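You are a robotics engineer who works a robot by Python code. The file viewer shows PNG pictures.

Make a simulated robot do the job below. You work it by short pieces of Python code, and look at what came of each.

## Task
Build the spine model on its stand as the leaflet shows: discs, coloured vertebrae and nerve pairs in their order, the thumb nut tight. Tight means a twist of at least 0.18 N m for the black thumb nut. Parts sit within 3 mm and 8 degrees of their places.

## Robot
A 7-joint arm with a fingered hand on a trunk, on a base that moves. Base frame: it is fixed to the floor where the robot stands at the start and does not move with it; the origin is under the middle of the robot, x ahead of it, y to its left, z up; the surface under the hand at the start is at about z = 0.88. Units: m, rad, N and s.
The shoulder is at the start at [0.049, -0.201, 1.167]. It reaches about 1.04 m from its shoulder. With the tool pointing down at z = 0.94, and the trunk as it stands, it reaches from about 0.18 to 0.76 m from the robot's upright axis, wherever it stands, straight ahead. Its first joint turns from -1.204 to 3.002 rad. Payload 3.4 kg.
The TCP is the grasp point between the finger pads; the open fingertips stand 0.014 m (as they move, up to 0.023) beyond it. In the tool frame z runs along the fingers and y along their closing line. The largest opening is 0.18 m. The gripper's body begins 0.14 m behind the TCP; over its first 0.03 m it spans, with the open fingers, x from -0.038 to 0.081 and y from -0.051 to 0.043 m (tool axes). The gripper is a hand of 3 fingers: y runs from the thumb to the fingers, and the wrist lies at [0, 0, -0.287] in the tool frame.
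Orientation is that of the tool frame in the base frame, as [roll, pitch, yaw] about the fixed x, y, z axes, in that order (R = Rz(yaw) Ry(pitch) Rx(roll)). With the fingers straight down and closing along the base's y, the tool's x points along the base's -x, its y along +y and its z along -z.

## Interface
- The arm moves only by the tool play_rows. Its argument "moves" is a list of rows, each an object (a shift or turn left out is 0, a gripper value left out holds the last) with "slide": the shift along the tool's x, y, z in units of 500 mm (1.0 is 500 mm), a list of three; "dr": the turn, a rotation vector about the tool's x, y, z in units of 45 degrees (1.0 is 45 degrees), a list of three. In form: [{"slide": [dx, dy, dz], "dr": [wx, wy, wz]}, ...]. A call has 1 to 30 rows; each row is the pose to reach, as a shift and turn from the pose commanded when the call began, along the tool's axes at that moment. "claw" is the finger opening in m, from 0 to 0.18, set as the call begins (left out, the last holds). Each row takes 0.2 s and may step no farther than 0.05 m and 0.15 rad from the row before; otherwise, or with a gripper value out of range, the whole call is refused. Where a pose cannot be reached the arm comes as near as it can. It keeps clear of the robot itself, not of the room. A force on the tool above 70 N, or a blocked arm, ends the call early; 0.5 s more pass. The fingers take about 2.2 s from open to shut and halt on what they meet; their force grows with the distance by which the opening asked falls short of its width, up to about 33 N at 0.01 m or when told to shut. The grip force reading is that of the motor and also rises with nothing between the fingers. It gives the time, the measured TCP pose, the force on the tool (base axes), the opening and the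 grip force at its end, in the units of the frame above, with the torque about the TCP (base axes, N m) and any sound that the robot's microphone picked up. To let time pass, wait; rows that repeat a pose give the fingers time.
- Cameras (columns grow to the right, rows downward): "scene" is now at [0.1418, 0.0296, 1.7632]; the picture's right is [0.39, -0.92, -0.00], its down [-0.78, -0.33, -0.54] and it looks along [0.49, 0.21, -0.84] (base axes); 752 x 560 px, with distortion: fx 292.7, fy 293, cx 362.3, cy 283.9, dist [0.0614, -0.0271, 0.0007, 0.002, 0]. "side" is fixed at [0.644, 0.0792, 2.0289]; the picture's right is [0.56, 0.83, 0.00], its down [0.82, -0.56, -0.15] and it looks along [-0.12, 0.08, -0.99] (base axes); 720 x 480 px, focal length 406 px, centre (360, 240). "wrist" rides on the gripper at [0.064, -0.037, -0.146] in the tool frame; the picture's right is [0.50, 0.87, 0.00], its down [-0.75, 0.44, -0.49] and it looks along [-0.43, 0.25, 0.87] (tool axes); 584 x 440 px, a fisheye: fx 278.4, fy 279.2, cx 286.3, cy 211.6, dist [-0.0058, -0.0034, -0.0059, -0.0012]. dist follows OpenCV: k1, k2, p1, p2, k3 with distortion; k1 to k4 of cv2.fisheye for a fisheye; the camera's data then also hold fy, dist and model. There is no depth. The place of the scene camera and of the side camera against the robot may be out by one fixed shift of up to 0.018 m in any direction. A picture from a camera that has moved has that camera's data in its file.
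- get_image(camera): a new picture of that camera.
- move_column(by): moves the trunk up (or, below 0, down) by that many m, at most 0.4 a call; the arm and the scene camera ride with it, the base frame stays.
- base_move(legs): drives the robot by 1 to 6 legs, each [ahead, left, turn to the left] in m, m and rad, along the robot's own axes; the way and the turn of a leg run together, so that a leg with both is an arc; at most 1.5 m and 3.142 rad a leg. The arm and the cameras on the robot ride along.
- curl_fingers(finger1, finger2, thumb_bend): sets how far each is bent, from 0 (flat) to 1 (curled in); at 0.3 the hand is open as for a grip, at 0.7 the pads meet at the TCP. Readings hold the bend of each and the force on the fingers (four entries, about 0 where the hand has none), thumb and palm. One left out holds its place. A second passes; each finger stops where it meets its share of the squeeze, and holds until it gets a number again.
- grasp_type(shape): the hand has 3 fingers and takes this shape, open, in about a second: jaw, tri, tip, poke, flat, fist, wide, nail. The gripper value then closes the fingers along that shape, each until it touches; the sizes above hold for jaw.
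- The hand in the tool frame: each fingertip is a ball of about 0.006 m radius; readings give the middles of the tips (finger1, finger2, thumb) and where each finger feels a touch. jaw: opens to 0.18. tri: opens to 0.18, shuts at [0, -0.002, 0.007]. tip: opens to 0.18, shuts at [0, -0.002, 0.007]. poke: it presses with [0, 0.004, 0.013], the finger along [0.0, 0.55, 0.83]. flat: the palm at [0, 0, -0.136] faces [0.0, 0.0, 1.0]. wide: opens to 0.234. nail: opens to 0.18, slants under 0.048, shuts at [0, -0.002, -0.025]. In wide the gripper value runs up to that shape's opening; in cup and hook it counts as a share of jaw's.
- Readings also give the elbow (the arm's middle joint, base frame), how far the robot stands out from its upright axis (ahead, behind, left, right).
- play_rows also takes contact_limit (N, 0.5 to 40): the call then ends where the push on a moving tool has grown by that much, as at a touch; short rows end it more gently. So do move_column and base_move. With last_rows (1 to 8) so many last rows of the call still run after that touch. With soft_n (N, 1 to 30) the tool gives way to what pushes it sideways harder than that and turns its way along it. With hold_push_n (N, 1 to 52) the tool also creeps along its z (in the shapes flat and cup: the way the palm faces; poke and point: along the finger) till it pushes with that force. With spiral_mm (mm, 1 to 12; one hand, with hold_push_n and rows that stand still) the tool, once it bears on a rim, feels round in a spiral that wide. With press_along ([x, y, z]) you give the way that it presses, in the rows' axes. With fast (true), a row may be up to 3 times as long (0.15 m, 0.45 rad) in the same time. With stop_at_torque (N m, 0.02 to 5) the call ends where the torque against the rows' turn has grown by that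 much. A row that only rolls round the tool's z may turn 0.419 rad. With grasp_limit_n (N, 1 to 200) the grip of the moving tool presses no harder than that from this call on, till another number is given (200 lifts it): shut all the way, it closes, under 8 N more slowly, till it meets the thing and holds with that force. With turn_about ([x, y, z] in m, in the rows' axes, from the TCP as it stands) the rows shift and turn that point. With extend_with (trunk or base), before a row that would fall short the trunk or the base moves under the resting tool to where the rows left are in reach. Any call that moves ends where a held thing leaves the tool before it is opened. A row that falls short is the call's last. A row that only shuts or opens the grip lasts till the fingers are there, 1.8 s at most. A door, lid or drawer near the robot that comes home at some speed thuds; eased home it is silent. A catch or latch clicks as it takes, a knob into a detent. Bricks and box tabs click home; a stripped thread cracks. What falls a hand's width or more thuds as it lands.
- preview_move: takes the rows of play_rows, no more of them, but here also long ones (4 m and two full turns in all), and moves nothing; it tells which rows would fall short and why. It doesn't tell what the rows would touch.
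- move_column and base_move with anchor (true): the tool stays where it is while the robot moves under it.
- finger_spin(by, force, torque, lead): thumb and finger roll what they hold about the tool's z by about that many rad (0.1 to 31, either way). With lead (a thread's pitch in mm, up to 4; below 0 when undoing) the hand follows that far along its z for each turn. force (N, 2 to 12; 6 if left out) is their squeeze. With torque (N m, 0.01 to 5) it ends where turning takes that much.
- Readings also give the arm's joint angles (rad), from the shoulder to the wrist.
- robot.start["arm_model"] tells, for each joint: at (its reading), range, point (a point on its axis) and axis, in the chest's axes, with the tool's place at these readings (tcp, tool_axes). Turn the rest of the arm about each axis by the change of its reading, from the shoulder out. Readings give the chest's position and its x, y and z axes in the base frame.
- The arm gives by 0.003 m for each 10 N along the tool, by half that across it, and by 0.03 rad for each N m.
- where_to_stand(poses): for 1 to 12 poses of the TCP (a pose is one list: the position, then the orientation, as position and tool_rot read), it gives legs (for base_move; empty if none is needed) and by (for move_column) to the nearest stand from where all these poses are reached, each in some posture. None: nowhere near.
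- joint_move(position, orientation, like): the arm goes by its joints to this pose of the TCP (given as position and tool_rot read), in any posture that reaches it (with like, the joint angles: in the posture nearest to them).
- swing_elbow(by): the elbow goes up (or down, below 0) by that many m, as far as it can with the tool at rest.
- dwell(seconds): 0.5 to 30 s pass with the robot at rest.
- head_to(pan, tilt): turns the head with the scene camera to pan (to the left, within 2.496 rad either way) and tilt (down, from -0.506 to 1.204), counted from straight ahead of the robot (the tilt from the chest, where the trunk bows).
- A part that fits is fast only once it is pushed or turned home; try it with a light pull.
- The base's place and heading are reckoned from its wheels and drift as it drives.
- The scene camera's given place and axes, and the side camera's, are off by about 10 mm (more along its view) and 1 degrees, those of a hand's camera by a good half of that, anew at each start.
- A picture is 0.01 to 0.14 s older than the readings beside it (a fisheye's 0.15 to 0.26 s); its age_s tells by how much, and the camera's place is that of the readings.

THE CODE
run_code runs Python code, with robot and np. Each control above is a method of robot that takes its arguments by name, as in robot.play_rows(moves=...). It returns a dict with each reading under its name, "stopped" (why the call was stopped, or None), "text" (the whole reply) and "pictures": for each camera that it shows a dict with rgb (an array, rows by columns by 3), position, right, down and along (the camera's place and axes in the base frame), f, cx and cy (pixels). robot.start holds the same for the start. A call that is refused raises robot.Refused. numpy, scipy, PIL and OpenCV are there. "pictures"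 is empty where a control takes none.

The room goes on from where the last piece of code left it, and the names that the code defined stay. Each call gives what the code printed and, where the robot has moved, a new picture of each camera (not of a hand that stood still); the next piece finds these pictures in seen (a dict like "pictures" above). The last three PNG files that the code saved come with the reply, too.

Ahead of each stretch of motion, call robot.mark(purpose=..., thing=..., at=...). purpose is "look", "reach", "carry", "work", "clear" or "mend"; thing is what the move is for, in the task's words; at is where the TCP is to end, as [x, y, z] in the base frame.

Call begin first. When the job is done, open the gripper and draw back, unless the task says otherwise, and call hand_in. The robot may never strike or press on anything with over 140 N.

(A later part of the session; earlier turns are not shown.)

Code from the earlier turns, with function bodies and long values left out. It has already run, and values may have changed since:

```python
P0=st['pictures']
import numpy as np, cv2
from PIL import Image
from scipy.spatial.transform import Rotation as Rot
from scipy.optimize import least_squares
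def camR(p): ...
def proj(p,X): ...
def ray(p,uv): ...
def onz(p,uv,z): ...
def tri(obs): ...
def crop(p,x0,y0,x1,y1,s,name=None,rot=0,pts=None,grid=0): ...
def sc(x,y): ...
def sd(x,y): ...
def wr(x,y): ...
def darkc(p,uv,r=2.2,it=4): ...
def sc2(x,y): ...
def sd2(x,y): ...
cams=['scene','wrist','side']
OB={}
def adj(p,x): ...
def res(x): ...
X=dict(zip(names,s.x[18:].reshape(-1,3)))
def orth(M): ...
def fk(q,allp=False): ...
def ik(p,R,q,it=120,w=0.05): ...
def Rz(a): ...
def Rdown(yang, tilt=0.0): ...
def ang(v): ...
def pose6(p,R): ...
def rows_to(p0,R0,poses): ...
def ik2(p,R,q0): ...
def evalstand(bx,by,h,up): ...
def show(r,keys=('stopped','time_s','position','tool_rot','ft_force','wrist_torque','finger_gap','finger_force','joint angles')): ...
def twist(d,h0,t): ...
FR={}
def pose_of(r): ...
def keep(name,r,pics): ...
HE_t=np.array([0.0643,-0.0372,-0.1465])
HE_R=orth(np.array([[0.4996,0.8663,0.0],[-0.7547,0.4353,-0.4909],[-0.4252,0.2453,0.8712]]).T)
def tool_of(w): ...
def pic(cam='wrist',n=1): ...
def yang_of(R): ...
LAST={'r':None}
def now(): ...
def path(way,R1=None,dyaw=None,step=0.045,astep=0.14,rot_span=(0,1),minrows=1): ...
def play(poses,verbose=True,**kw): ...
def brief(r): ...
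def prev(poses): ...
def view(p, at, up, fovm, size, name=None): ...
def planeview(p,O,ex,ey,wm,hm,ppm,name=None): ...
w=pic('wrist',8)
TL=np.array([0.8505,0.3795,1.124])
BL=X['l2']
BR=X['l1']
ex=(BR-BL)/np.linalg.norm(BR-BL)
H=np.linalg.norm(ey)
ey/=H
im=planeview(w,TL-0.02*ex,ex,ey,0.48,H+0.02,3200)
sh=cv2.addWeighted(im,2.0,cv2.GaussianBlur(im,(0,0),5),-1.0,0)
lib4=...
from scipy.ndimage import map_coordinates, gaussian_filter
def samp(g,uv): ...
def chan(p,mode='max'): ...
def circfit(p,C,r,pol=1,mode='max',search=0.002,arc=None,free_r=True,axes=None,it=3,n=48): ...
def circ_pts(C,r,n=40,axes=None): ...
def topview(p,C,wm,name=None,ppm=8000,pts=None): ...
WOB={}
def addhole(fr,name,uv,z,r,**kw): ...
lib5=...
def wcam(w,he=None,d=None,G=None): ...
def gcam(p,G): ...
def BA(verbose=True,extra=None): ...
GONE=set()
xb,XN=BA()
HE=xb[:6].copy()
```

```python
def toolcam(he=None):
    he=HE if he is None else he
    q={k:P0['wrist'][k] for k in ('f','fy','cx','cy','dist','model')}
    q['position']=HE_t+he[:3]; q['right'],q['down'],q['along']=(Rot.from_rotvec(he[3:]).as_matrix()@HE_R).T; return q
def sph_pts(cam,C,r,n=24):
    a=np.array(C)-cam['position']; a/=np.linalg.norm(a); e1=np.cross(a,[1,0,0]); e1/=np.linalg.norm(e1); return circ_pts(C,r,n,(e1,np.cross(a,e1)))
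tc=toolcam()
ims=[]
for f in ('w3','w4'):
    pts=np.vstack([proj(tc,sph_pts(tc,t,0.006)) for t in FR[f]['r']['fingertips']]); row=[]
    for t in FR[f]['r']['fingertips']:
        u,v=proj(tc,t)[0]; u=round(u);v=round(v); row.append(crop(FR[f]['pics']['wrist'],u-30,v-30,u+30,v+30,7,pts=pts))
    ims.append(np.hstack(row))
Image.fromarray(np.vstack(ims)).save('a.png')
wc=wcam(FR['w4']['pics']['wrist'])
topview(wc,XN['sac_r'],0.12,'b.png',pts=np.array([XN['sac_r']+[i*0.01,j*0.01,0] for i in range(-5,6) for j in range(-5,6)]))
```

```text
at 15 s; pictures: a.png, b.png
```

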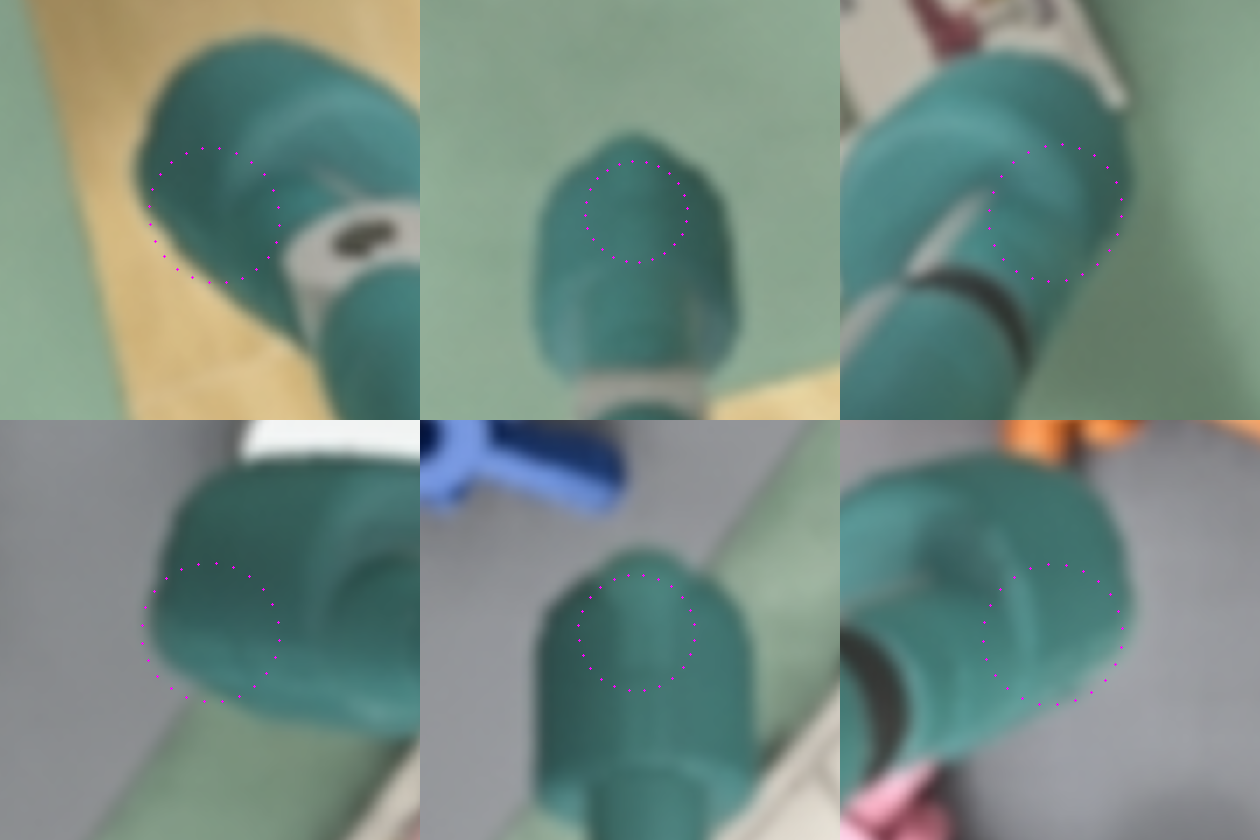

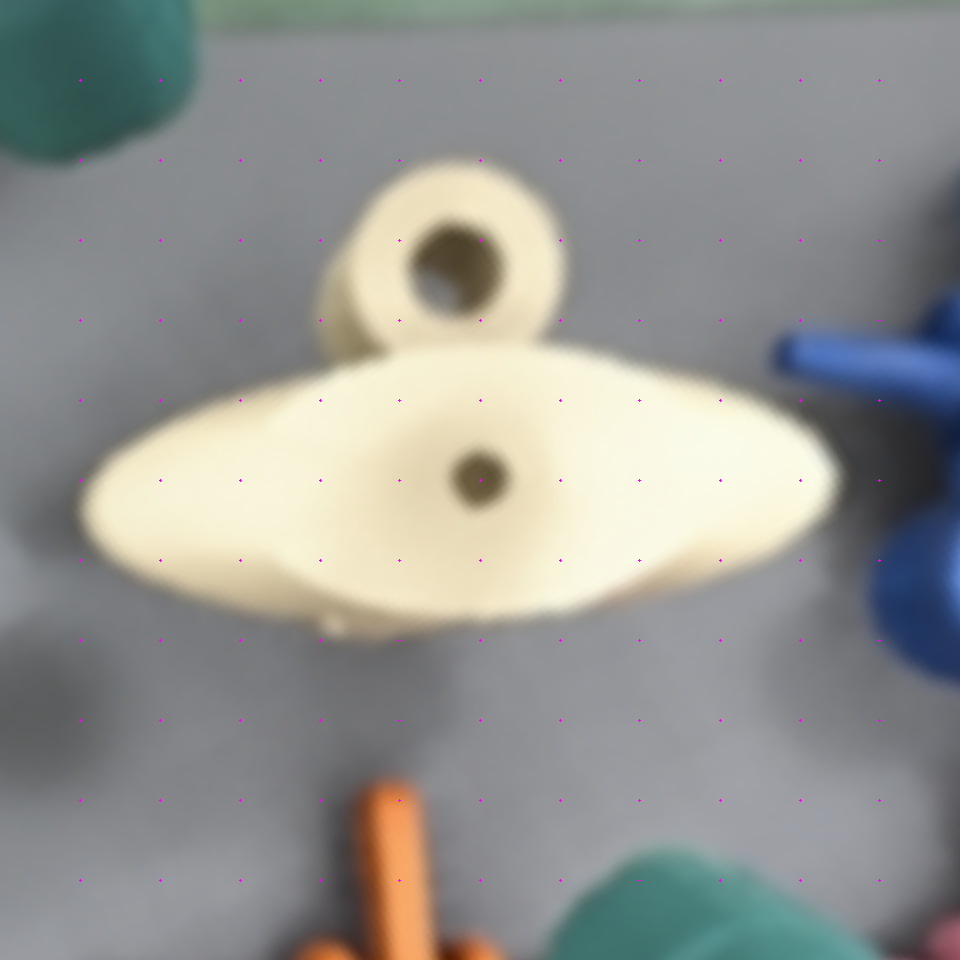

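```python
tgt=np.array([XN['sac_r'][0],XN['sac_r'][1],0.940])
robot.mark(purpose='reach',thing='sacrum',at=list(tgt))
r=play(path([tgt],Rdown(2.0),step=0.03))
keep('w5',r,{'wrist':pic('wrist',6)})
wc=wcam(FR['w5']['pics']['wrist'])
crop(wc,130,20,450,330,4,'a.png',grid=20,pts=proj(wc,np.array(list(XN.values()))))
```

```text
t 17.1 stop: None | p [0.5679 0.2221 0.9414] yang 1.9 z [ 0.0026 -0.0009 -1.    ] F [0.3, -0.6, -0.2] M [-0.01, -0.05, -0.02] gap 0.09 ff 0.1 [0.0, 0.0, 0.0, 0.0, 0.0, 0.1] q [1.744, 1.929, -1.796, 2.347, 1.466, -1.55, 1.578]
at 17 s; pictures: scene, wrist, side, a.png
```

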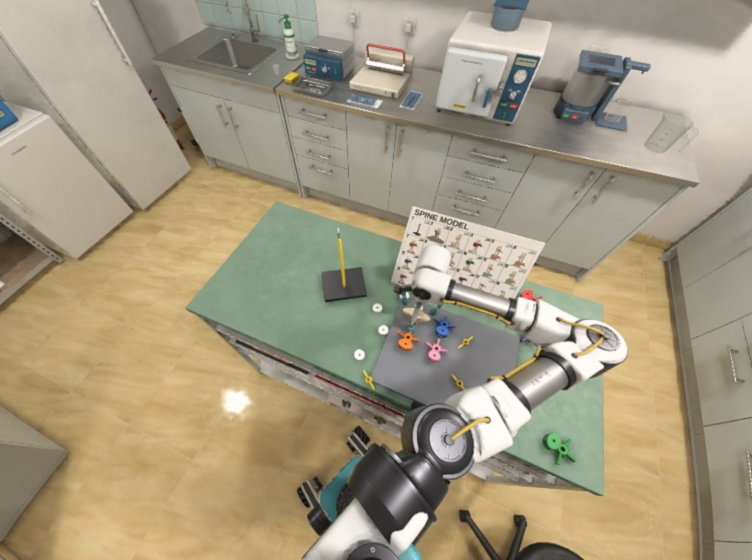

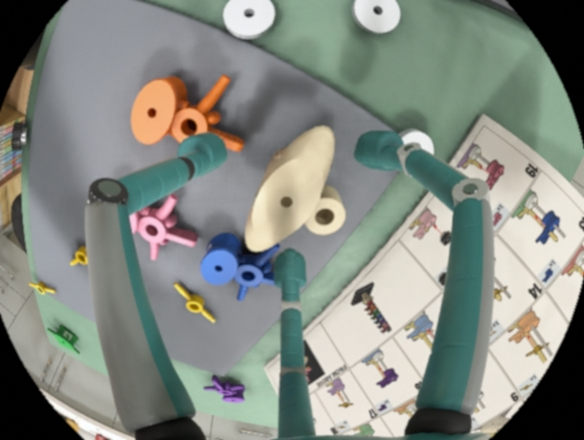

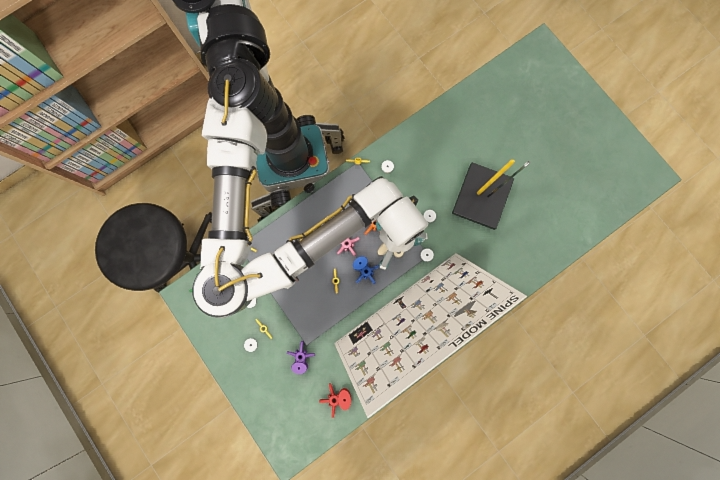

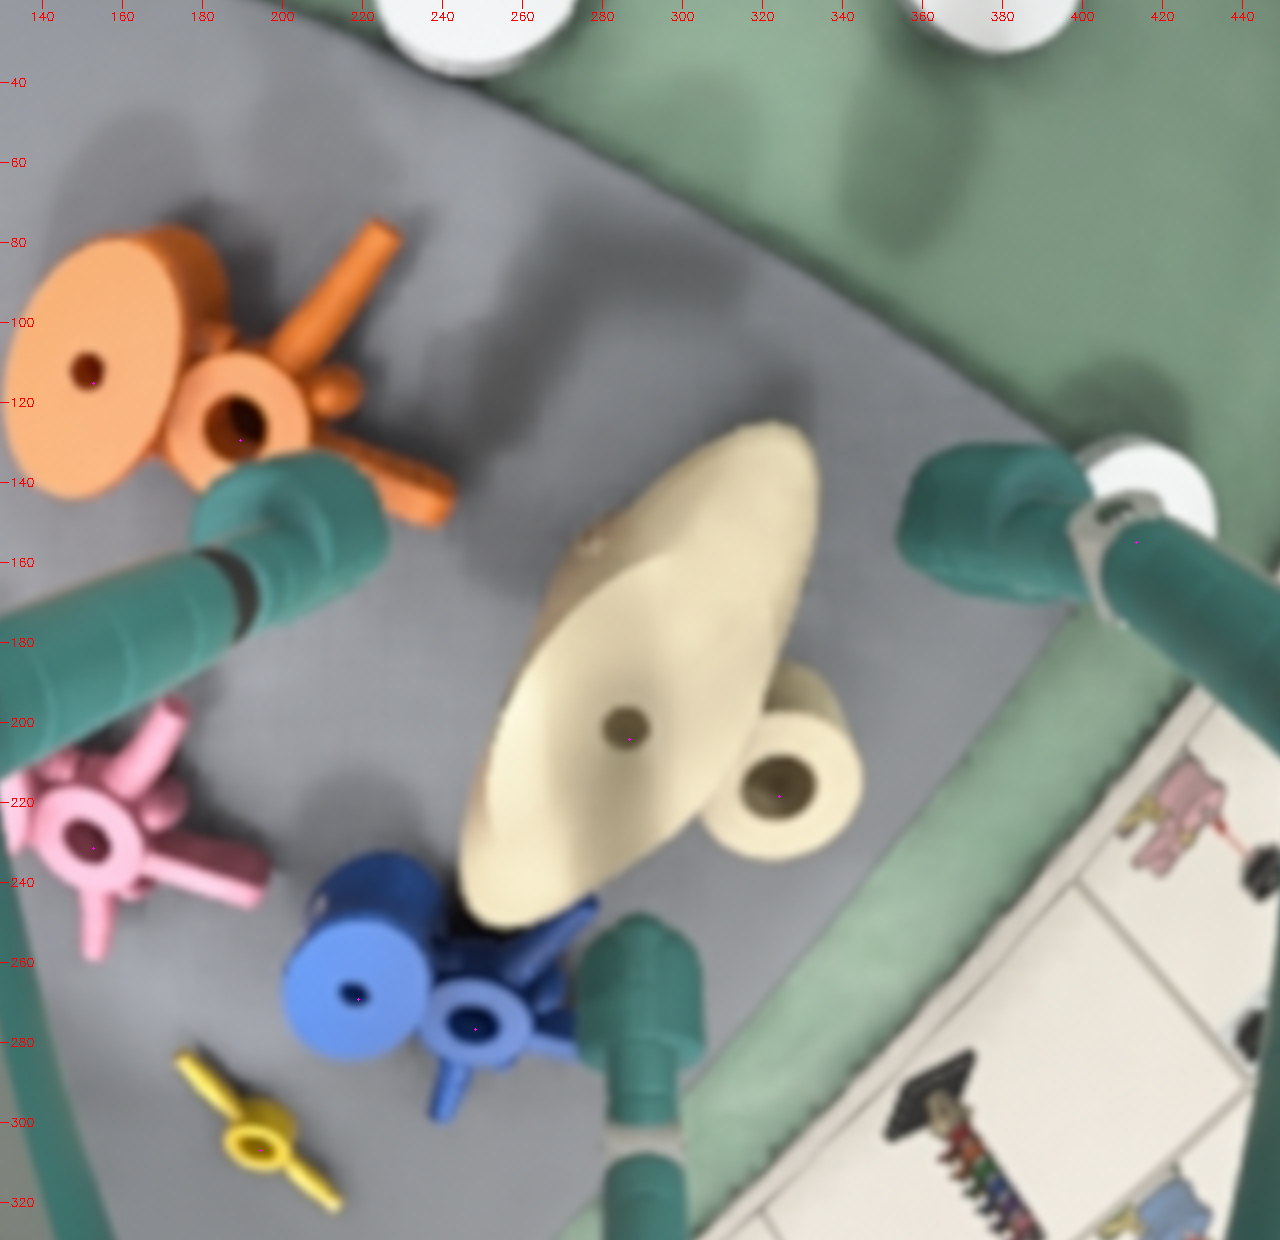

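```python
for f in ('w4','w5'):
    p,R=tool_of(FR[f]['pics']['wrist']); print(f,p,R[:,2],yang_of(R),FR[f]['r']['position'],FR[f]['r']['tool_rot'],FR[f]['r']['chest position'],FR[f]['r']['chest axes'][2])
    rr=FR[f]['r']; Rc=orth(np.array(rr['chest axes']).T); pp,RR=fk(rr['joint angles']); print('   fk',np.array(rr['chest position'])+Rc@pp,(Rc@RR)[:,2])
print(prev([now()]))
for n,uv,r_ in [('sac_r',(286,201.5),.0033),('sac_c',(324,216),.006),('or_r',(151.3,112),.0033),('bl_r',(217.8,267.8),.0033),('bl_c',(247.5,275.8),.006),('pk_c',(151,230),.006),('dB',(377,13),.0033),('dC',(248.5,14.5),.0033)]:
    addhole('w5',n,uv,XN[n][2],r_)
xb,XN=BA(); HE=xb[:6].copy()
```

```text
w4 [0.5684 0.2228 1.0203] [ 0.0014 -0.0051 -1.    ] 1.8628594578796798 [0.5664, 0.2236, 1.0189] [3.139, 0.001, 1.604] [-0.0153, 0.1562, 1.266] [0.0156, 0.0221, 0.9996]
   fk [0.5628 0.2228 1.0241] [ 0.0051 -0.0003 -1.    ]
w5 [0.5694 0.2206 0.942 ] [ 0.003  -0.0048 -1.    ] 1.8758636188401132 [0.5679, 0.2221, 0.9414] [3.139, 0.001, 1.604] [-0.0143, 0.1549, 1.267] [0.0152, 0.0211, 0.9997]
   fk [0.5659 0.2188 0.9445] [ 0.0054  0.0007 -1.    ]
every row is in reach
fingertips at the last pose, as now bent (base frame): [[0.591, 0.266, 0.935], [0.595, 0.178, 0.936], [0.516, 0.219, 0.936]]
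w5 sac_r [286.046  201.6144] [0.5695 0.2201 0.944 ] r 3.42 rms 0.03
w5 sac_c [324.1926 216.6018] [0.5974 0.2209 0.9375] r 5.93 rms 0.05
w5 or_r [151.4022 112.4234] [0.4637 0.2154 0.9098] r 3.23 rms 0.04
w5 bl_r [218.0473 268.1023] [0.5628 0.1191 0.91  ] r 3.05 rms 0.04
w5 bl_c [247.7858 275.7839] [0.5909 0.12   0.9036] r 5.82 rms 0.04
w5 pk_c [151.2508 229.9855] [0.4954 0.1173 0.9034] r 5.68 rms 0.06
w5 dB [377.5449   9.8854] [0.5592 0.3596 0.8847] r 3.30 rms 0.03
w5 dC [248.6493  12.4934] [0.4864 0.3057 0.8882] r 3.26 rms 0.07
cost 35.25980009195602 HE [ 0.0006 -0.0042 -0.002  -0.0101  0.002  -0.0034] +- [0.001  0.001  0.0045 0.0022 0.002  0.0067]
G [0.0014 0.002  0.001  0.0001 0.0001 0.0017]
w3 [ 0.     -0.     -0.0001  0.0001  0.0004  0.0007] {'sac_r': (-0.0, -0.0), 'sac_c': (-0.0, 0.0), 'dA': (0.1, 0.1), 'dB': (-0.1, -0.0), 'dC': (0.0, 0.1), 'dD': (0.0, -0.0), 'rodtip': (0.0, 0.0), 'cordtip': (-0.0, -0.1), 'cordbase': (0.2, 0.1), 'c1': (0.9, 0.0), 'c4': (-0.1, -0.1), 'c3': (-0.2, 0.1), 'c2': (0.1, -0.6)}
w4 [-0.0009  0.0009  0.0004 -0.      0.0002 -0.0011] {'sac_r': (-0.1, -0.1), 'sac_c': (-0.1, 0.1), 'or_r': (-0.0, 0.0), 'or_c': (-0.0, -0.0), 'bl_r': (-0.1, -0.0), 'bl_c': (0.1, 0.1), 'pk_c': (-0.0, 0.0), 'dB': (-0.0, -0.1), 'dC': (0.1, -0.1), 'nA': (-0.1, -0.1), 'c2': (0.2, 0.1), 'c1': (-0.1, 0.6), 'gr_r': (0.1, 0.1), 'pu_r': (0.0, -0.0), 'dF': (-0.1, -0.0), 'm1': (0.4, 0.3), 'l1': (0.2, 0.1)}
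w5 [ 0.0007 -0.0009 -0.0003 -0.0003 -0.0001  0.0003] {'sac_r': (0.0, 0.0), 'sac_c': (0.0, -0.1), 'or_r': (-0.0, -0.1), 'bl_r': (0.0, -0.0), 'bl_c': (-0.1, -0.1), 'pk_c': (0.0, -0.0), 'dB': (0.0, 0.0), 'dC': (-0.1, 0.1)}
dA [0.6452 0.2882 0.8938] [0.0011 0.0015 0.0048]
dB [0.5575 0.3598 0.8867] [0.0009 0.001  0.0048]
dC [0.485  0.3054 0.8903] [0.0007 0.0008 0.0047]
dD [0.3703 0.3428 0.8882] [0.0009 0.001  0.005 ]
sac_r [0.5677 0.2201 0.9458] [0.0011 0.0011 0.0047]
sac_c [0.5955 0.2212 0.9398] [0.0012 0.0013 0.0049]
or_r [0.4627 0.2157 0.9119] [0.001  0.0009 0.0047]
or_c [0.4904 0.2167 0.9054] [0.0011 0.0011 0.0052]
pk_r [0.4666 0.1179 0.9123] [0.0016 0.0012 0.005 ]
pk_c [0.4946 0.1185 0.9057] [0.0015 0.0015 0.0048]
bl_r [0.5616 0.1195 0.912 ] [0.0015 0.0013 0.0047]
bl_c [0.5896 0.1206 0.9059] [0.0016 0.0017 0.0049]
rodtip [0.6045 0.5264 1.1876] [0.0021 0.0022 0.0049]
cordtip [0.5814 0.5102 1.166 ] [0.0018 0.0018 0.0048]
cordbase [0.5815 0.51   0.8961] [0.0018 0.0016 0.0051]
rodbase [0.6045 0.5268 0.8966] [0.0021 0.0022 0.0052]
c1 [0.6912 0.4906 0.8963] [0.002  0.0021 0.0051]
c2 [0.5862 0.4178 0.8952] [0.0013 0.0015 0.0051]
c3 [0.4971 0.547  0.896 ] [0.0019 0.0017 0.0052]
c4 [0.6024 0.6206 0.8958] [0.0025 0.0022 0.0052]
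nE [0.3088 0.2801 0.8858] [0.0017 0.0023 0.0062]
dE [ 0.4781 -0.1917  0.8888] [0.0036 0.0023 0.0049]
dF [ 0.5804 -0.2511  0.8886] [0.004  0.0026 0.0048]
pu_r [ 0.7037 -0.171   0.906 ] [0.0035 0.0027 0.0048]
pu_c [ 0.6813 -0.153   0.9039] [0.0043 0.0032 0.0079]
rd_r [ 0.8383 -0.1146  0.9055] [0.0035 0.0032 0.0051]
rd_c [ 0.825  -0.1392  0.9   ] [0.0048 0.0038 0.0077]
gr_r [ 0.3819 -0.2512  0.9058] [0.004  0.0026 0.0048]
gr_c [ 0.3737 -0.278   0.8988] [0.0045 0.0039 0.009 ]
nA [0.5638 0.0365 0.8968] [0.0021 0.0018 0.0049]
nB [0.4214 0.0186 0.8945] [0.0024 0.0018 0.0076]
nC [ 0.5625 -0.1992  0.8893] [0.0039 0.0029 0.0069]
m1 [ 0.665  -0.1246  0.8858] [0.0034 0.0027 0.0051]
l1 [ 0.7032 -0.0607  0.8841] [0.003  0.0026 0.005 ]
l2 [0.6857 0.3596 0.8837] [0.0021 0.0027 0.0061]
at 17 s; pictures: scene, wrist, side
```

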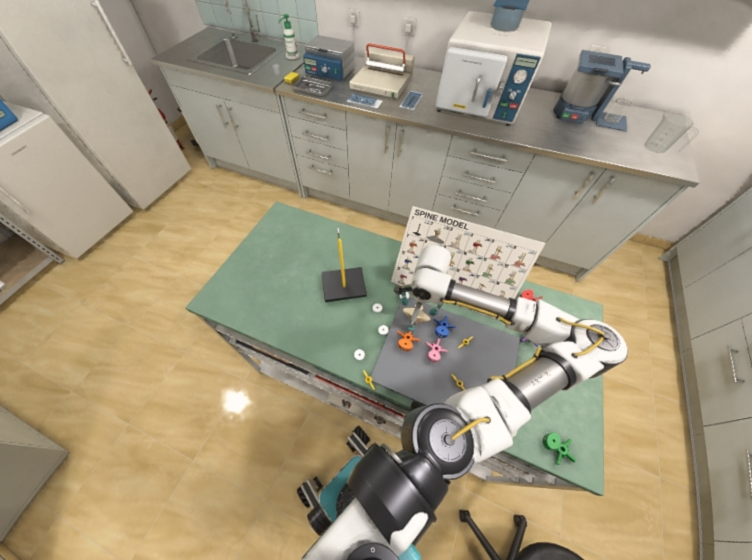

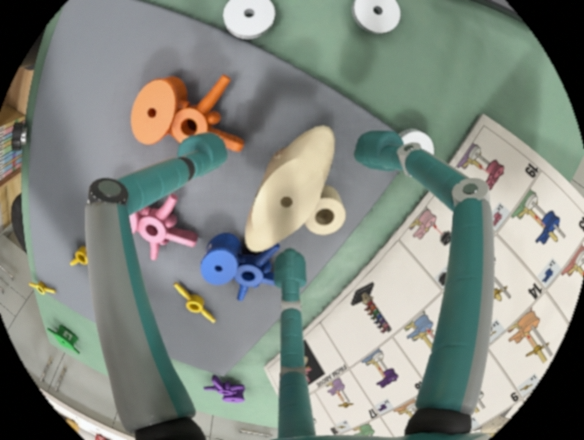

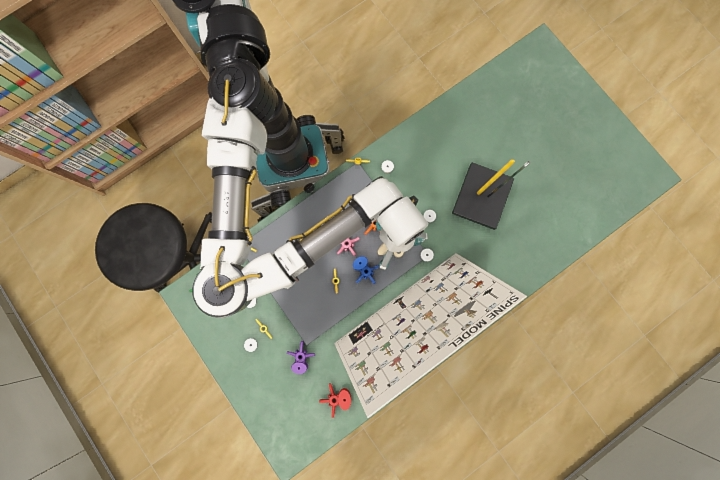

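```python
import json, time
rng=np.random.default_rng(0)
def cmd_pose(n=10,amp=0.05,up=0.05):
    p0,R0=pose_of(LAST['r']); data=[]
    for i in range(n):
        s=rng.uniform(-amp,amp,3)+[0,0,-up]; w_=np.array([0,0,rng.uniform(-0.5,0.5)])+rng.uniform(-0.05,0.05,3)
        t=robot.preview_move(moves=[{'slide':list(s/0.5),'dr':list(w_/(np.pi/4))}])['text']
        if 'every row is in reach' not in t: continue
        data.append((s,w_,np.array(json.loads(t[t.index('frame): ')+8:].split('\n')[0]))))
    t0=np.array(LAST['r']['fingertips'])
    def f(x):
        R=Rot.from_rotvec(x[3:6]).as_matrix()@R0; tp=t0+x[6:].reshape(3,3)
        return np.concatenate([(p0+x[:3]+(s+tp@Rot.from_rotvec(w_).as_matrix().T)@R.T-b).ravel()/0.0003 for s,w_,b in data]+[x[6:]/0.0003])
    so=least_squares(f,np.zeros(15),x_scale=1e-3)
    return p0+so.x[:3],Rot.from_rotvec(so.x[3:6]).as_matrix()@R0,len(data),np.sqrt(np.mean(so.fun**2))
t=time.time()
for i in range(2):
    p,R,n,e=cmd_pose(12); print(p,R[:,2],yang_of(R),n,e)
print(time.time()-t)
w=pic(); print(tool_of(w)[0],tool_of(w)[1][:,2])
r=robot.dwell(seconds=0.5); brief(r)
w=pic(); print(tool_of(w)[0],tool_of(w)[1][:,2])
```

```text
[0.5677 0.2207 0.9428] [-0.0008 -0.0022 -1.    ] 1.6859220752555033 12 0.9305983320397831
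[0.5674 0.2209 0.9428] [ 0.0012 -0.002  -1.    ] 1.9625434426542316 12 0.9184371418497272
4.873867511749268
[0.5694 0.2206 0.942 ] [ 0.003  -0.0048 -1.    ]
t 17.6 stop: None | p [0.5678 0.222  0.9414] yang 1.9 z [ 0.0026 -0.0009 -1.    ] F [0.4, 0.6, -0.2] M [0.02, 0.03, -0.01] gap 0.09 ff 0.1 [0.1, 0.1, 0.0, 0.0, 0.0, 0.1] q [1.744, 1.929, -1.796, 2.347, 1.466, -1.55, 1.578]
   > mean force: [-0.2, -0.3, 0.07]
[0.5694 0.2205 0.9421] [ 0.0028 -0.0049 -1.    ]
at 18 s; pictures: scene, wrist, side
```

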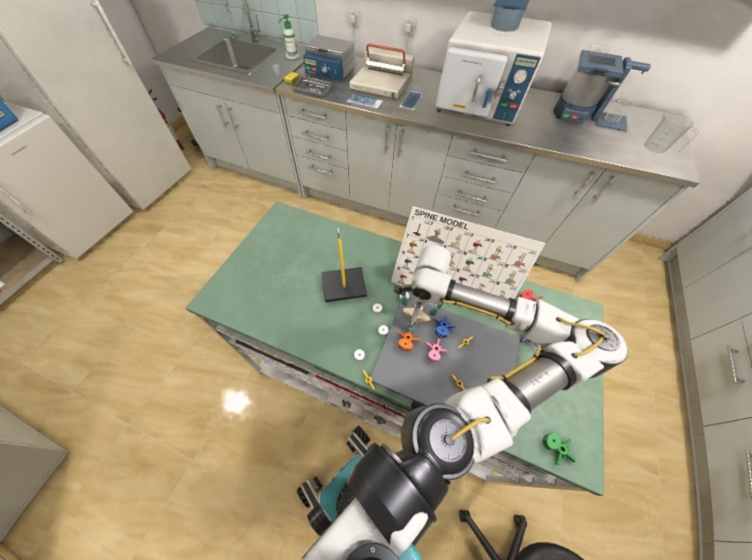

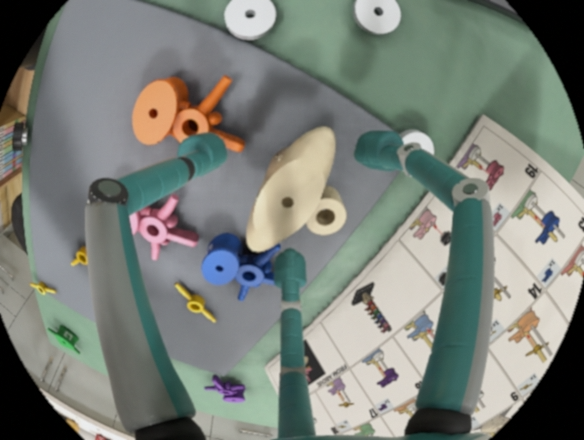

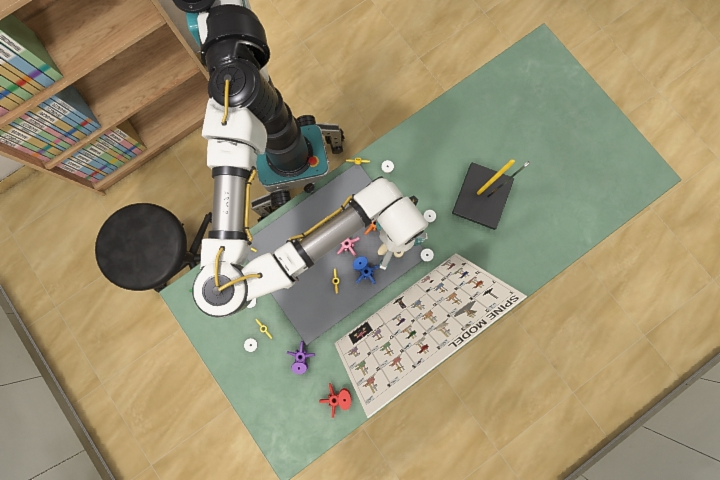

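```python
keep('w6',r,{'wrist':pic('wrist',6)})
for n,r_ in [('sac_r',.0033),('sac_c',.006),('or_r',.0033),('bl_r',.0033),('bl_c',.006),('pk_c',.006),('dB',.0033),('dC',.0033)]:
    addhole('w6',n,WOB['w5',n]+[1,1.3],XN[n][2],r_); print('   d',WOB['w6',n]-WOB['w5',n])
def pnp(f,names=None):
    w=FR[f]['pics']['wrist']; ns=[n for (ff,n) in WOB if ff==f and (names is None or n in names)]
    so=least_squares(lambda d:(proj(wcam(w,HE,d),np.array([XN[n] for n in ns]))-np.array([WOB[f,n] for n in ns])).ravel(),np.zeros(6),x_scale=1e-3)
    return so.x,np.sqrt(np.mean(so.fun**2))
for f in ('w4','w5','w6'): print(f,pnp(f))
print(FR['w6']['pics']['wrist']['age_s'],FR['w5']['pics']['wrist']['age_s'])
```

```text
w6 sac_r [287.1641 202.0644] [0.5697 0.2208 0.9458] r 3.35 rms 0.05
   d [1.1181 0.45  ]
w6 sac_c [325.1217 216.9313] [0.597  0.2219 0.9398] r 5.83 rms 0.05
   d [0.9291 0.3295]
w6 or_r [152.7842 113.0317] [0.4656 0.2162 0.9119] r 3.20 rms 0.04
   d [1.382  0.6083]
w6 bl_r [218.9782 268.1745] [0.5631 0.1211 0.912 ] r 2.97 rms 0.04
   d [0.9309 0.0721]
w6 bl_c [248.5616 275.8405] [0.5907 0.1221 0.9059] r 5.71 rms 0.03
   d [0.7758 0.0566]
w6 pk_c [152.3108 230.1612] [0.4967 0.1196 0.9057] r 5.60 rms 0.06
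   d [1.06   0.1757]
w6 dB [378.1545  10.9179] [0.5597 0.3584 0.8867] r 3.25 rms 0.03
   d [0.6095 1.0325]
w6 dC [249.6486  13.3924] [0.4878 0.3051 0.8903] r 3.14 rms 0.11
   d [0.9993 0.899 ]
w4 (array([-0.0009,  0.0009,  0.0004, -0.0002, -0.0003, -0.0012]), np.float64(0.14816160900849662))
w5 (array([ 0.0007, -0.0009, -0.0004, -0.0003,  0.0005,  0.0001]), np.float64(0.04557594346842233))
w6 (array([-0.0001, -0.0006,  0.0001, -0.0002,  0.    ,  0.0004]), np.float64(0.05245222445247399))
0.224 0.214
at 18 s; pictures: none, as the robot has not moved
```

```python
p,R,n,e=cmd_pose(40,0.13,0.13); print(p,R[:,2],yang_of(R),n,e)
CMD=[p,R]
def now(): return CMD[0].copy(),CMD[1].copy()
def play(poses,verbose=True,**kw):
    p0,R0=now()
    r=robot.play_rows(moves=rows_to(p0,R0,poses),**kw); LAST['r']=r
    CMD[0],CMD[1]=np.array(poses[-1][0],float),poses[-1][1]
    if verbose: brief(r)
    if r['stopped'] or any(k in kw for k in ('soft_n','hold_push_n','extend_with')) or 'short' in r['text']:
        recmd()
    return r
def recmd():
    p,R,n,e=cmd_pose(24,0.07,0.05)
    if n<8: p,R,n,e=cmd_pose(30,0.02,0.0)
    CMD[0],CMD[1]=p,R; print('   cmd now',p,R[:,2],'yang %.2f'%yang_of(R),n)
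def snap(name,dw=0.5,n=5):
    r=LAST['r']
    if dw: r=robot.dwell(seconds=dw); LAST['r']=r
    keep(name,r,{'wrist':pic('wrist',n)}); FR[name]['cmd']=now()
    p,R=tool_of(FR[name]['pics']['wrist'])
    print(name,'cam-cmd',(p-CMD[0])*1e3,Rot.from_matrix(R@CMD[1].T).as_rotvec()*1e3,'read-cmd',(np.array(r['position'])-CMD[0])*1e3,[l for l in r['text'].split('\n') if 'mean' in l])
    return wcam(FR[name]['pics']['wrist'])
FR['w6']['cmd']=now()
robot.mark(purpose='reach',thing='sacrum',at=list(CMD[0]))
r=play([now()],claw=0.0,grasp_limit_n=9); print(r['text'])
wc=snap('w7')
crop(wc,180,90,400,310,5,'a.png',grid=20,pts=np.array([WOB['w6','sac_r'],WOB['w6','sac_c']]))
```

```text
[0.5674 0.2206 0.9427] [-0.0012 -0.0018 -1.    ] 1.8145935376486655 36 0.9648597178120627
t 20.2 stop: None | p [0.5684 0.2222 0.941 ] yang 1.9 z [ 0.0026 -0.0009 -1.    ] F [2.0, 0.1, -0.1] M [0.02, -0.05, -0.04] gap 0.0385 ff 8.9 [6.1, 6.2, 0.1, 0.1, 9.8, 0.0] q [1.744, 1.929, -1.796, 2.347, 1.464, -1.55, 1.58]
   > mean force: [0.3, 0.02, 0.11]
   > touch: [[0.0174, 0.0102, 0.006], [-0.0178, 0.0091, 0.0061], [0.0, -0.0218, 0.006]]
time_s: 20.2
position: [0.5684, 0.2222, 0.941]
tool_rot: [3.139, 0.001, 1.604]
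ft_force: [2.0, 0.1, -0.1]
mean force: [0.3, 0.02, 0.11]
wrist_torque: [0.02, -0.05, -0.04]
finger_gap: 0.0385
finger_force: 8.9
shape: jaw
bend: [0.63, 0.63, 0.61]
finger forces: [6.1, 6.2, 0.1, 0.1, 9.8, 0.0]
fingertips: [[0.0192, 0.0141, 0.0055], [-0.0195, 0.0144, 0.0055], [-0.0002, -0.0241, 0.0071]]
touch: [[0.0174, 0.0102, 0.006], [-0.0178, 0.0091, 0.0061], [0.0, -0.0218, 0.006]]
joint angles: [1.744, 1.929, -1.796, 2.347, 1.464, -1.55, 1.58]
elbow: [0.4791, -0.1359, 1.2463]
joints allow a turn about the tool's z of: [1.396, -4.538]
trunk travel left (down, up): [-0.374, 0.169]
robot x, y, heading: [-0.0264, 0.1518, 1.187]
stands out: [0.362, 0.285, 0.265, 0.652]
chest position: [-0.0138, 0.1549, 1.267]
chest axes: [[0.3751, 0.9266, -0.0254], [-0.9269, 0.3754, 0.0065], [0.0155, 0.0211, 0.9997]]
head pan, tilt: [-0.723, 1.0]
w7 cam-cmd [ 2.7402  0.2219 -1.0702] [-2.7934 -5.8798  0.9823] read-cmd [ 1.674   1.5484 -0.8489] ['mean force: [1.53, 0.34, -0.33]']
at 21 s; pictures: scene, wrist, side, a.png
```

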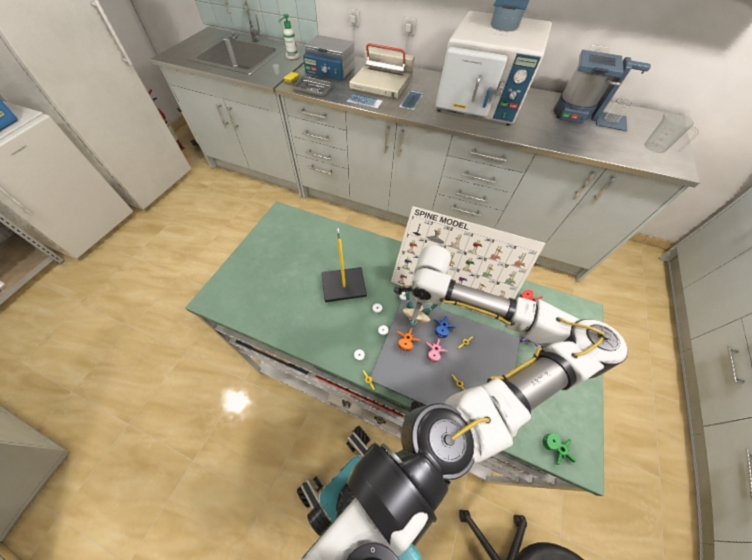

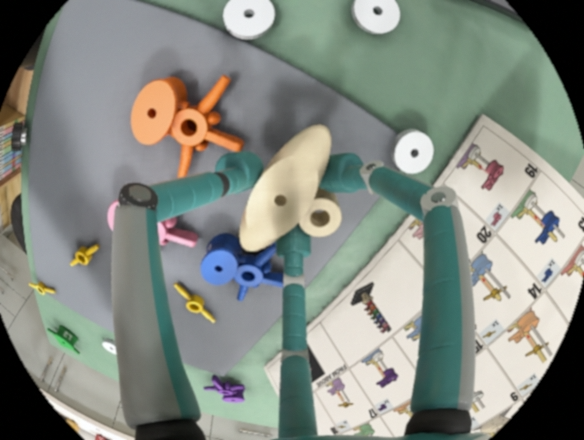

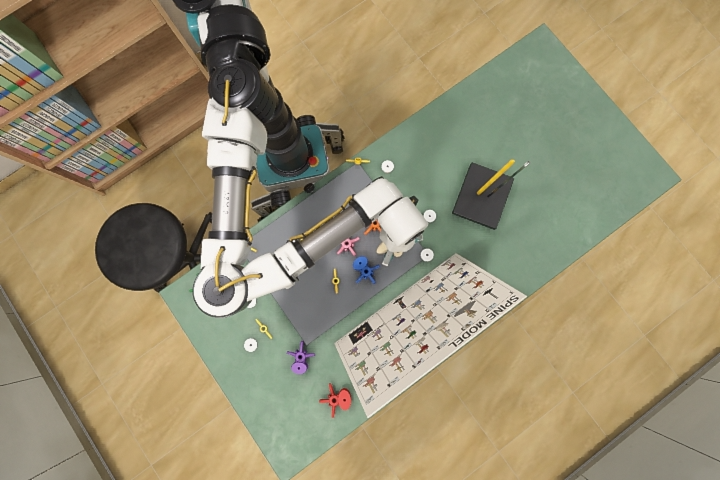

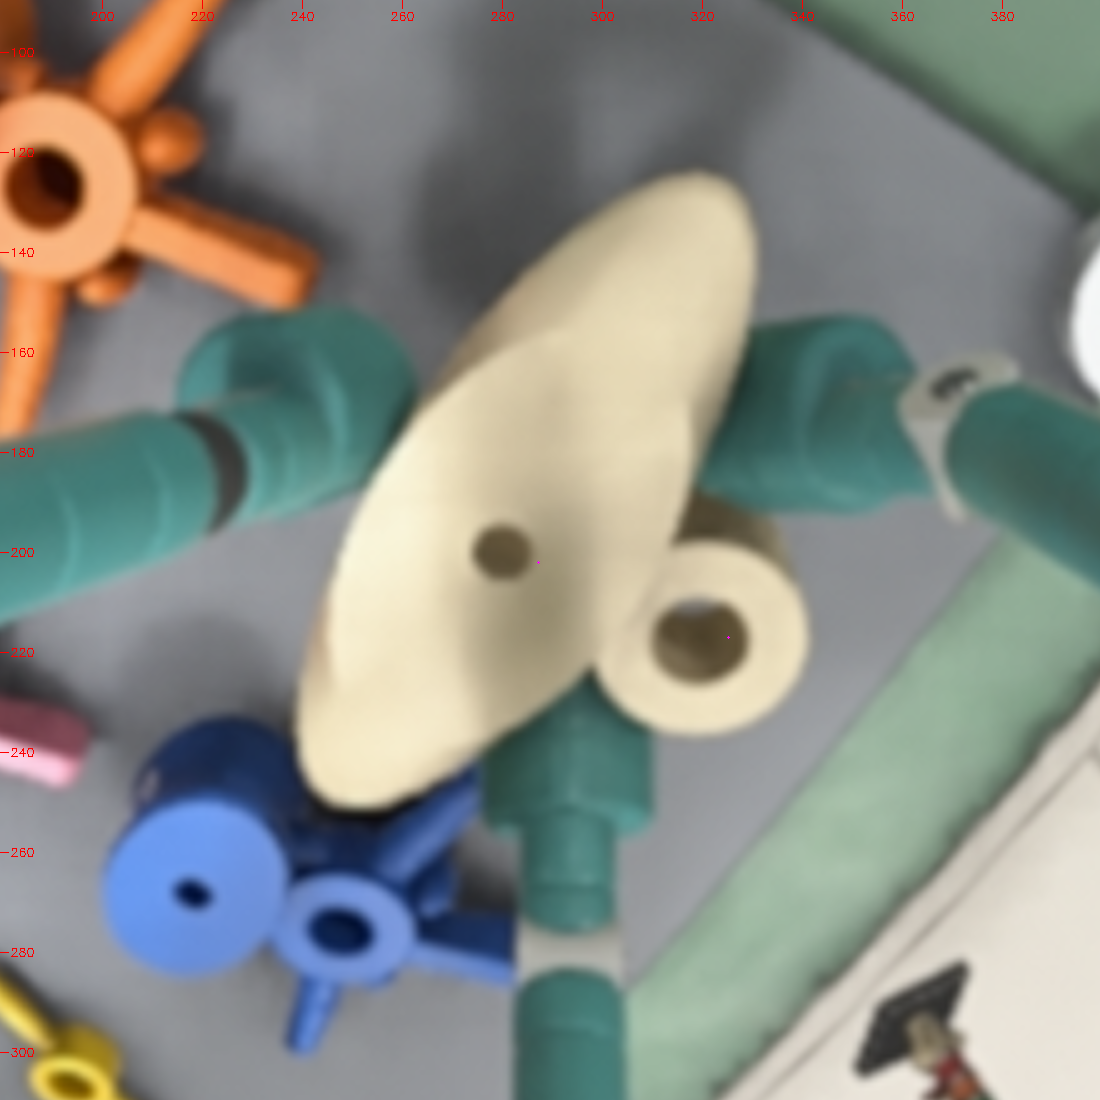

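```python
lib6=r'''
def edge_meas(cam,Pw,Tw,span=2.5):
    """Pw points, Tw tangents (world). returns pixel, normal, offset, strength"""
    im=cam['rgb'].astype(float); uv=proj(cam,Pw); t=proj(cam,Pw+Tw*1e-4)-uv; t/=np.linalg.norm(t,axis=1)[:,None]; nrm=np.stack([t[:,1],-t[:,0]],1)
    s=np.linspace(-span-0.5,span+0.5,int(8*span)+5); Q=uv[:,None]+s[None,:,None]*nrm[:,None]
    v=np.stack([samp(im[...,c],Q) for c in range(3)],-1); g=np.linalg.norm(np.gradient(v,s,axis=1),axis=2)
    mx=g.max(1,keepdims=True); am_=g.argmax(1)
    wv=np.clip(g-0.65*mx,0,None)*(np.abs(s[None]-s[am_][:,None])<1.6)
    off=(wv*s).sum(1)/np.maximum(wv.sum(1),1e-9); ok=(am_>1)&(am_<len(s)-2)
    return uv,nrm,off,mx[:,0]*ok
def arcpts(c,a,b,a0,a1,n):
    th=np.radians(np.linspace(a0,a1,n)); P=np.array(c)+np.stack([a*np.cos(th),b*np.sin(th),0*th],1); T=np.stack([-a*np.sin(th),b*np.cos(th),0*th],1)
    return P,T/np.linalg.norm(T,axis=1)[:,None]
def fitpose(cam,Pm,Tm,p,R,prior=None,it=6,span=2.5,bias=None,minstr=6):
    """part frame: origin rod hole top, x posterior, z up"""
    bias=np.zeros(len(Pm)) if bias is None else bias; pin,Rin=p.copy(),R.copy()
    for k in range(it):
        uv,nrm,off,stg=edge_meas(cam,p+Pm@R.T,Tm@R.T,span if k<it-2 else min(span,2.0)); tg=uv+nrm*(off-bias)[:,None]; wt=np.clip(stg/20,0,1)*(stg>minstr)
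        def f(x):
            pp=p+x[:3]; RR=Rot.from_rotvec(x[3:]).as_matrix()@R
            r=wt*((proj(cam,pp+Pm@RR.T)-tg)*nrm).sum(1)/0.15
            return r if prior is None else np.r_[r,prior(pp,RR)]
        so=least_squares(f,np.zeros(6),loss='cauchy',x_scale=[1e-3]*3+[1e-2]*3)
        p=p+so.x[:3]; R=Rot.from_rotvec(so.x[3:]).as_matrix()@R
    sd_=np.sqrt(np.diag(np.linalg.pinv(so.jac.T@so.jac)))
    return p,R,np.median(np.abs(so.fun[:len(Pm)][wt>0]))*0.15,sd_
'''
exec(lib6)
w4c=wcam(FR['w4']['pics']['wrist'],HE,pnp('w4')[0]); w6c=wcam(FR['w6']['pics']['wrist'],HE,pnp('w6')[0])
ps0=XN['sac_r'].copy(); Rs0=Rz(np.radians(ang(XN['sac_c']-XN['sac_r'])))
def sacmodel(x,cam=None,p=None,R=None):
    d,h1,h2,ro,ri,rh,a,b,wa,wb,wc_,wz=x
    L=[arcpts([0,0,0],rh,rh,0,345,24),arcpts([0,0,0],a,b,125,235,24),arcpts([0,0,0],a,b,-35,20,10),arcpts([d,0,-h1],ro,ro,-125,40,24),arcpts([d,0,-h1],ro,ro,60,120,8),arcpts([d,0,-h1],ri,ri,0,345,24),arcpts([d,0,-h2],ro,ro,75,125,10)]
    # wing silhouette
    S=np.array([wa,wb,wc_]); e=(R.T@(cam['position']-p)-[0,0,-wz])/S; n_=np.linalg.norm(e); eh=e/n_
    e1=np.array([1.,0,0])-eh[0]*eh; e1/=np.linalg.norm(e1); e2=np.cross(eh,e1); rr=np.sqrt(1-1/n_**2)
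    th=np.radians(np.r_[np.linspace(62,128,20),np.linspace(245,295,16)])
    L.append(((eh/n_+rr*(np.cos(th)[:,None]*e1+np.sin(th)[:,None]*e2))*S+[0,0,-wz],(-np.sin(th)[:,None]*e1+np.cos(th)[:,None]*e2)*S))
    P=np.vstack([l[0] for l in L]); T=np.vstack([l[1] for l in L]); return P,T/np.linalg.norm(T,axis=1)[:,None]
xs=np.array([0.028,0.006,0.024,0.0133,0.006,0.0033,0.017,0.03,0.0155,0.047,0.008,0.008]); yaw0=ang(XN['sac_c']-XN['sac_r'])
for k in range(6):
    M=[]
    for cam in (w4c,w6c):
        P,T_=sacmodel(xs,cam,ps0,Rs0); uv,nrm,off,stg=edge_meas(cam,ps0+P@Rs0.T,T_@Rs0.T,3.5 if k<3 else 2); M.append((uv+nrm*off[:,None],nrm,np.clip(stg/20,0,1)))
    def f(x):
        r=[]; R=Rz(x[15]); p=x[12:15]
        for cam,(tg,nrm,wt) in zip((w4c,w6c),M):
            P,_=sacmodel(x[:12],cam,p,R); r.append(wt*((proj(cam,p+P@R.T)-tg)*nrm).sum(1)/0.15)
        return np.concatenate(r+[(x[:12]-xs)/0.003])
    so=least_squares(f,np.r_[xs,ps0,np.radians(yaw0)],loss='cauchy',x_scale=1e-3); xs=so.x[:12]; ps0=so.x[12:15]; yaw0=np.degrees(so.x[15]); Rs0=Rz(so.x[15])
print(xs*1e3,ps0,yaw0,np.median(np.abs(so.fun))*0.15)
P,T_=sacmodel(xs,w6c,ps0,Rs0)
a_=crop(w6c,230,110,360,270,5,pts=proj(w6c,ps0+P@Rs0.T))
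_,_,bias6,_=edge_meas(w6c,ps0+P@Rs0.T,T_@Rs0.T,2); bias6=np.clip(bias6,-.6,.6)
w7c=wcam(FR['w7']['pics']['wrist'],HE,pnp('w6')[0])
Ri=Rs0@Rot.from_euler('y',-0.07).as_matrix(); pi_=onz(w7c,(280,200),ps0[2])
for b in (None,bias6):
    p7,R7,e,sd_=fitpose(w7c,P,T_,pi_,Ri,bias=b,span=3); print((p7-ps0)*1e3,np.degrees(Rot.from_matrix(Rs0.T@R7).as_rotvec()),e,sd_*1e3,'foot',(p7+R7@[0,0,-0.059]-ps0-[0,0,-0.059])*1e3)
b_=crop(w7c,230,110,360,270,5,pts=proj(w7c,p7+P@R7.T))
Image.fromarray(np.hstack([a_,b_])).save('a.png')
```

```text
code22:37: RuntimeWarning: invalid value encountered in sqrt
  e1=np.array([1.,0,0])-eh[0]*eh; e1/=np.linalg.norm(e1); e2=np.cross(eh,e1); rr=np.sqrt(1-1/n_**2)
[28.0472  6.0261 26.1359 13.5217  5.9265  3.3743 17.1015 30.3611 15.9032 48.5275 13.902   9.39  ] [0.5677 0.22   0.9455] 2.3359840713048143 0.07697852477481128
[-3.9495 -0.1073  1.1895] [-0.7947 -4.2899 -0.9979] 0.11097070042735163 [0.0346 0.0535 0.129  2.5983 2.0595 1.2034] foot [ 0.4877 -0.7829  1.3604]
[-3.8816 -0.174   0.9963] [-0.6513 -4.4569 -1.0602] 0.1157800024792576 [0.0327 0.0453 0.1163 1.9652 2.1279 1.0451] foot [ 0.7219 -0.6992  1.1785]
at 21 s; pictures: a.png
```

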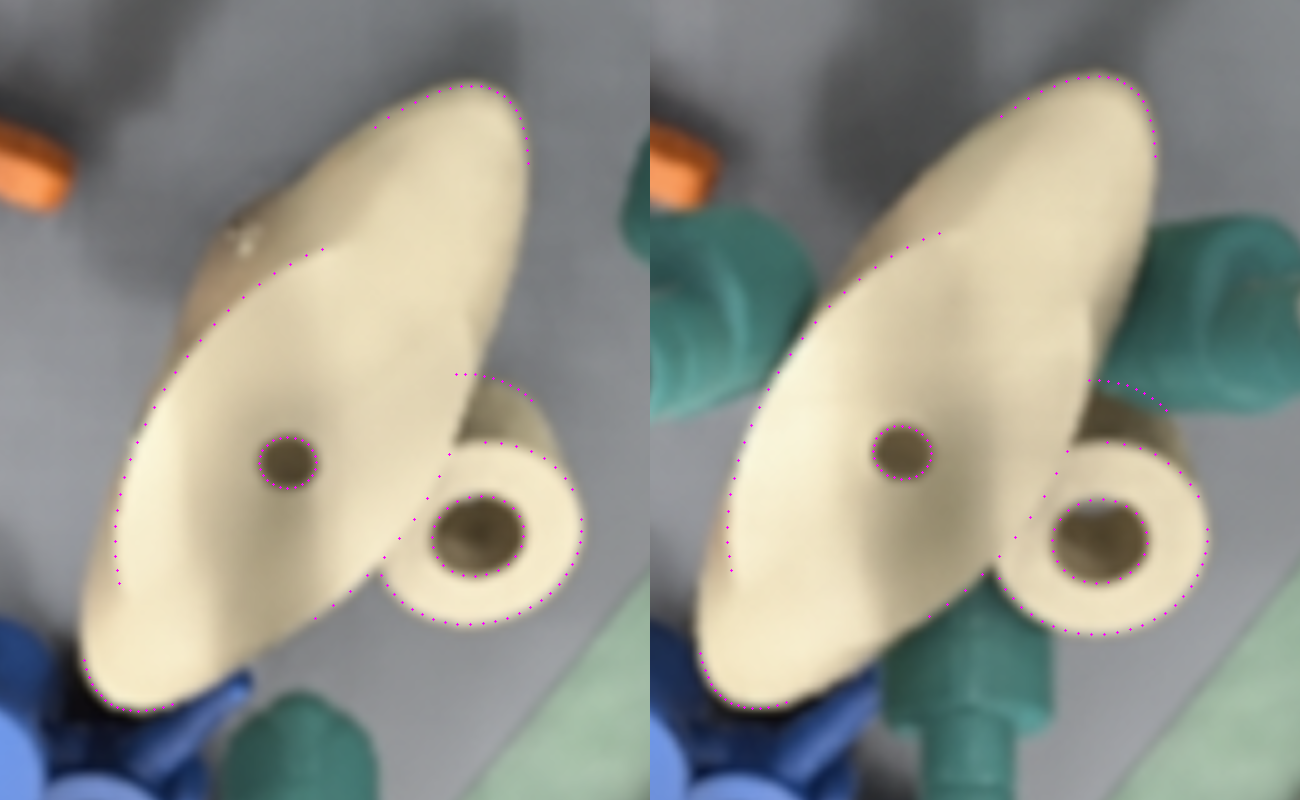

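```python
def truetool(cam):
    R=camR(cam)@(Rot.from_rotvec(HE[3:]).as_matrix()@HE_R).T; return cam['position']-R@(HE_t+HE[:3]),R
def tool_for(pp,Rp,inh):
    R=Rp@inh[1].T; return np.array(pp)-R@inh[0],R
def cam_at(p,R):
    q=toolcam(); q['position']=p+R@q['position']; q['right'],q['down'],q['along']=(R@camR(toolcam())).T; return q
pt,Rt=truetool(w7c); INH=(Rt.T@(p7-pt),Rt.T@R7); print(INH)
ROD=XN['rodtip'].copy(); CORD=XN['cordtip'].copy(); SYAW=ang(CORD-ROD); print(SYAW,np.linalg.norm((CORD-ROD)[:2]))
ph,Rh=tool_for(ROD+[0,0,0.06+0.02],Rz(np.radians(SYAW)),INH); print(ph,yang_of(Rh),Rh[:,2])
ims=[]
for off in ([0,-0.09,0],[-0.03,-0.06,0],[0.03,-0.05,0],[-0.05,0.0,0],[0.04,-0.02,0],[0,0,0]):
    c=cam_at(ph+off,Rh); pts=np.vstack([proj(c,[ROD-[0,0,z] for z in np.arange(0,0.29,0.01)]),proj(c,[CORD-[0,0,z] for z in np.arange(0,0.27,0.003)])])
    ims.append(crop(w7c,130,30,430,330,1.6,pts=pts))
Image.fromarray(np.vstack([np.hstack(ims[:3]),np.hstack(ims[3:])])).save('a.png')
A=ph+[0,-0.09,0]
ps=path([CMD[0]+[0,0,0.2],A],Rh,dyaw=(yang_of(Rh)-yang_of(CMD[1]))%360,rot_span=(0.06,1),astep=0.147); print(len(ps),prev(ps)); print(prev(ps[:-2]+[(ph,Rh)]))
```

```text
(array([-0.0001, -0.0062, -0.0048]), array([[-0.0107,  0.9999,  0.0065],
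       [ 0.9973,  0.0111, -0.0732],
       [-0.0733,  0.0057, -0.9973]]))
-145.17674638016018 0.02822610045337968
[0.5998 0.5228 1.2624] -144.537570390245 [ 0.0634  0.0371 -0.9973]
27 would fall short: row 23, 24, 25, 26, 27 (row 23: joint 2, 7 at its end (1 is at the shoulder); short by 0.004 m and 1.274 rad; another posture of the arm reaches the last pose; with extend_with the robot looks for a place from which the rows are in reach)
fingertips at the last pose, as now bent (base frame): [[0.601, 0.41, 1.256], [0.579, 0.441, 1.255], [0.621, 0.448, 1.257]]
would fall short: row 23, 24, 25, 26 (row 23: joint 2, 7 at its end (1 is at the shoulder); short by 0.004 m and 1.274 rad; another posture of the arm reaches the last pose; with extend_with the robot looks for a place from which the rows are in reach)
fingertips at the last pose, as now bent (base frame): [[0.601, 0.5, 1.256], [0.579, 0.531, 1.255], [0.621, 0.538, 1.257]]
at 21 s; pictures: scene, wrist, side, a.png
```

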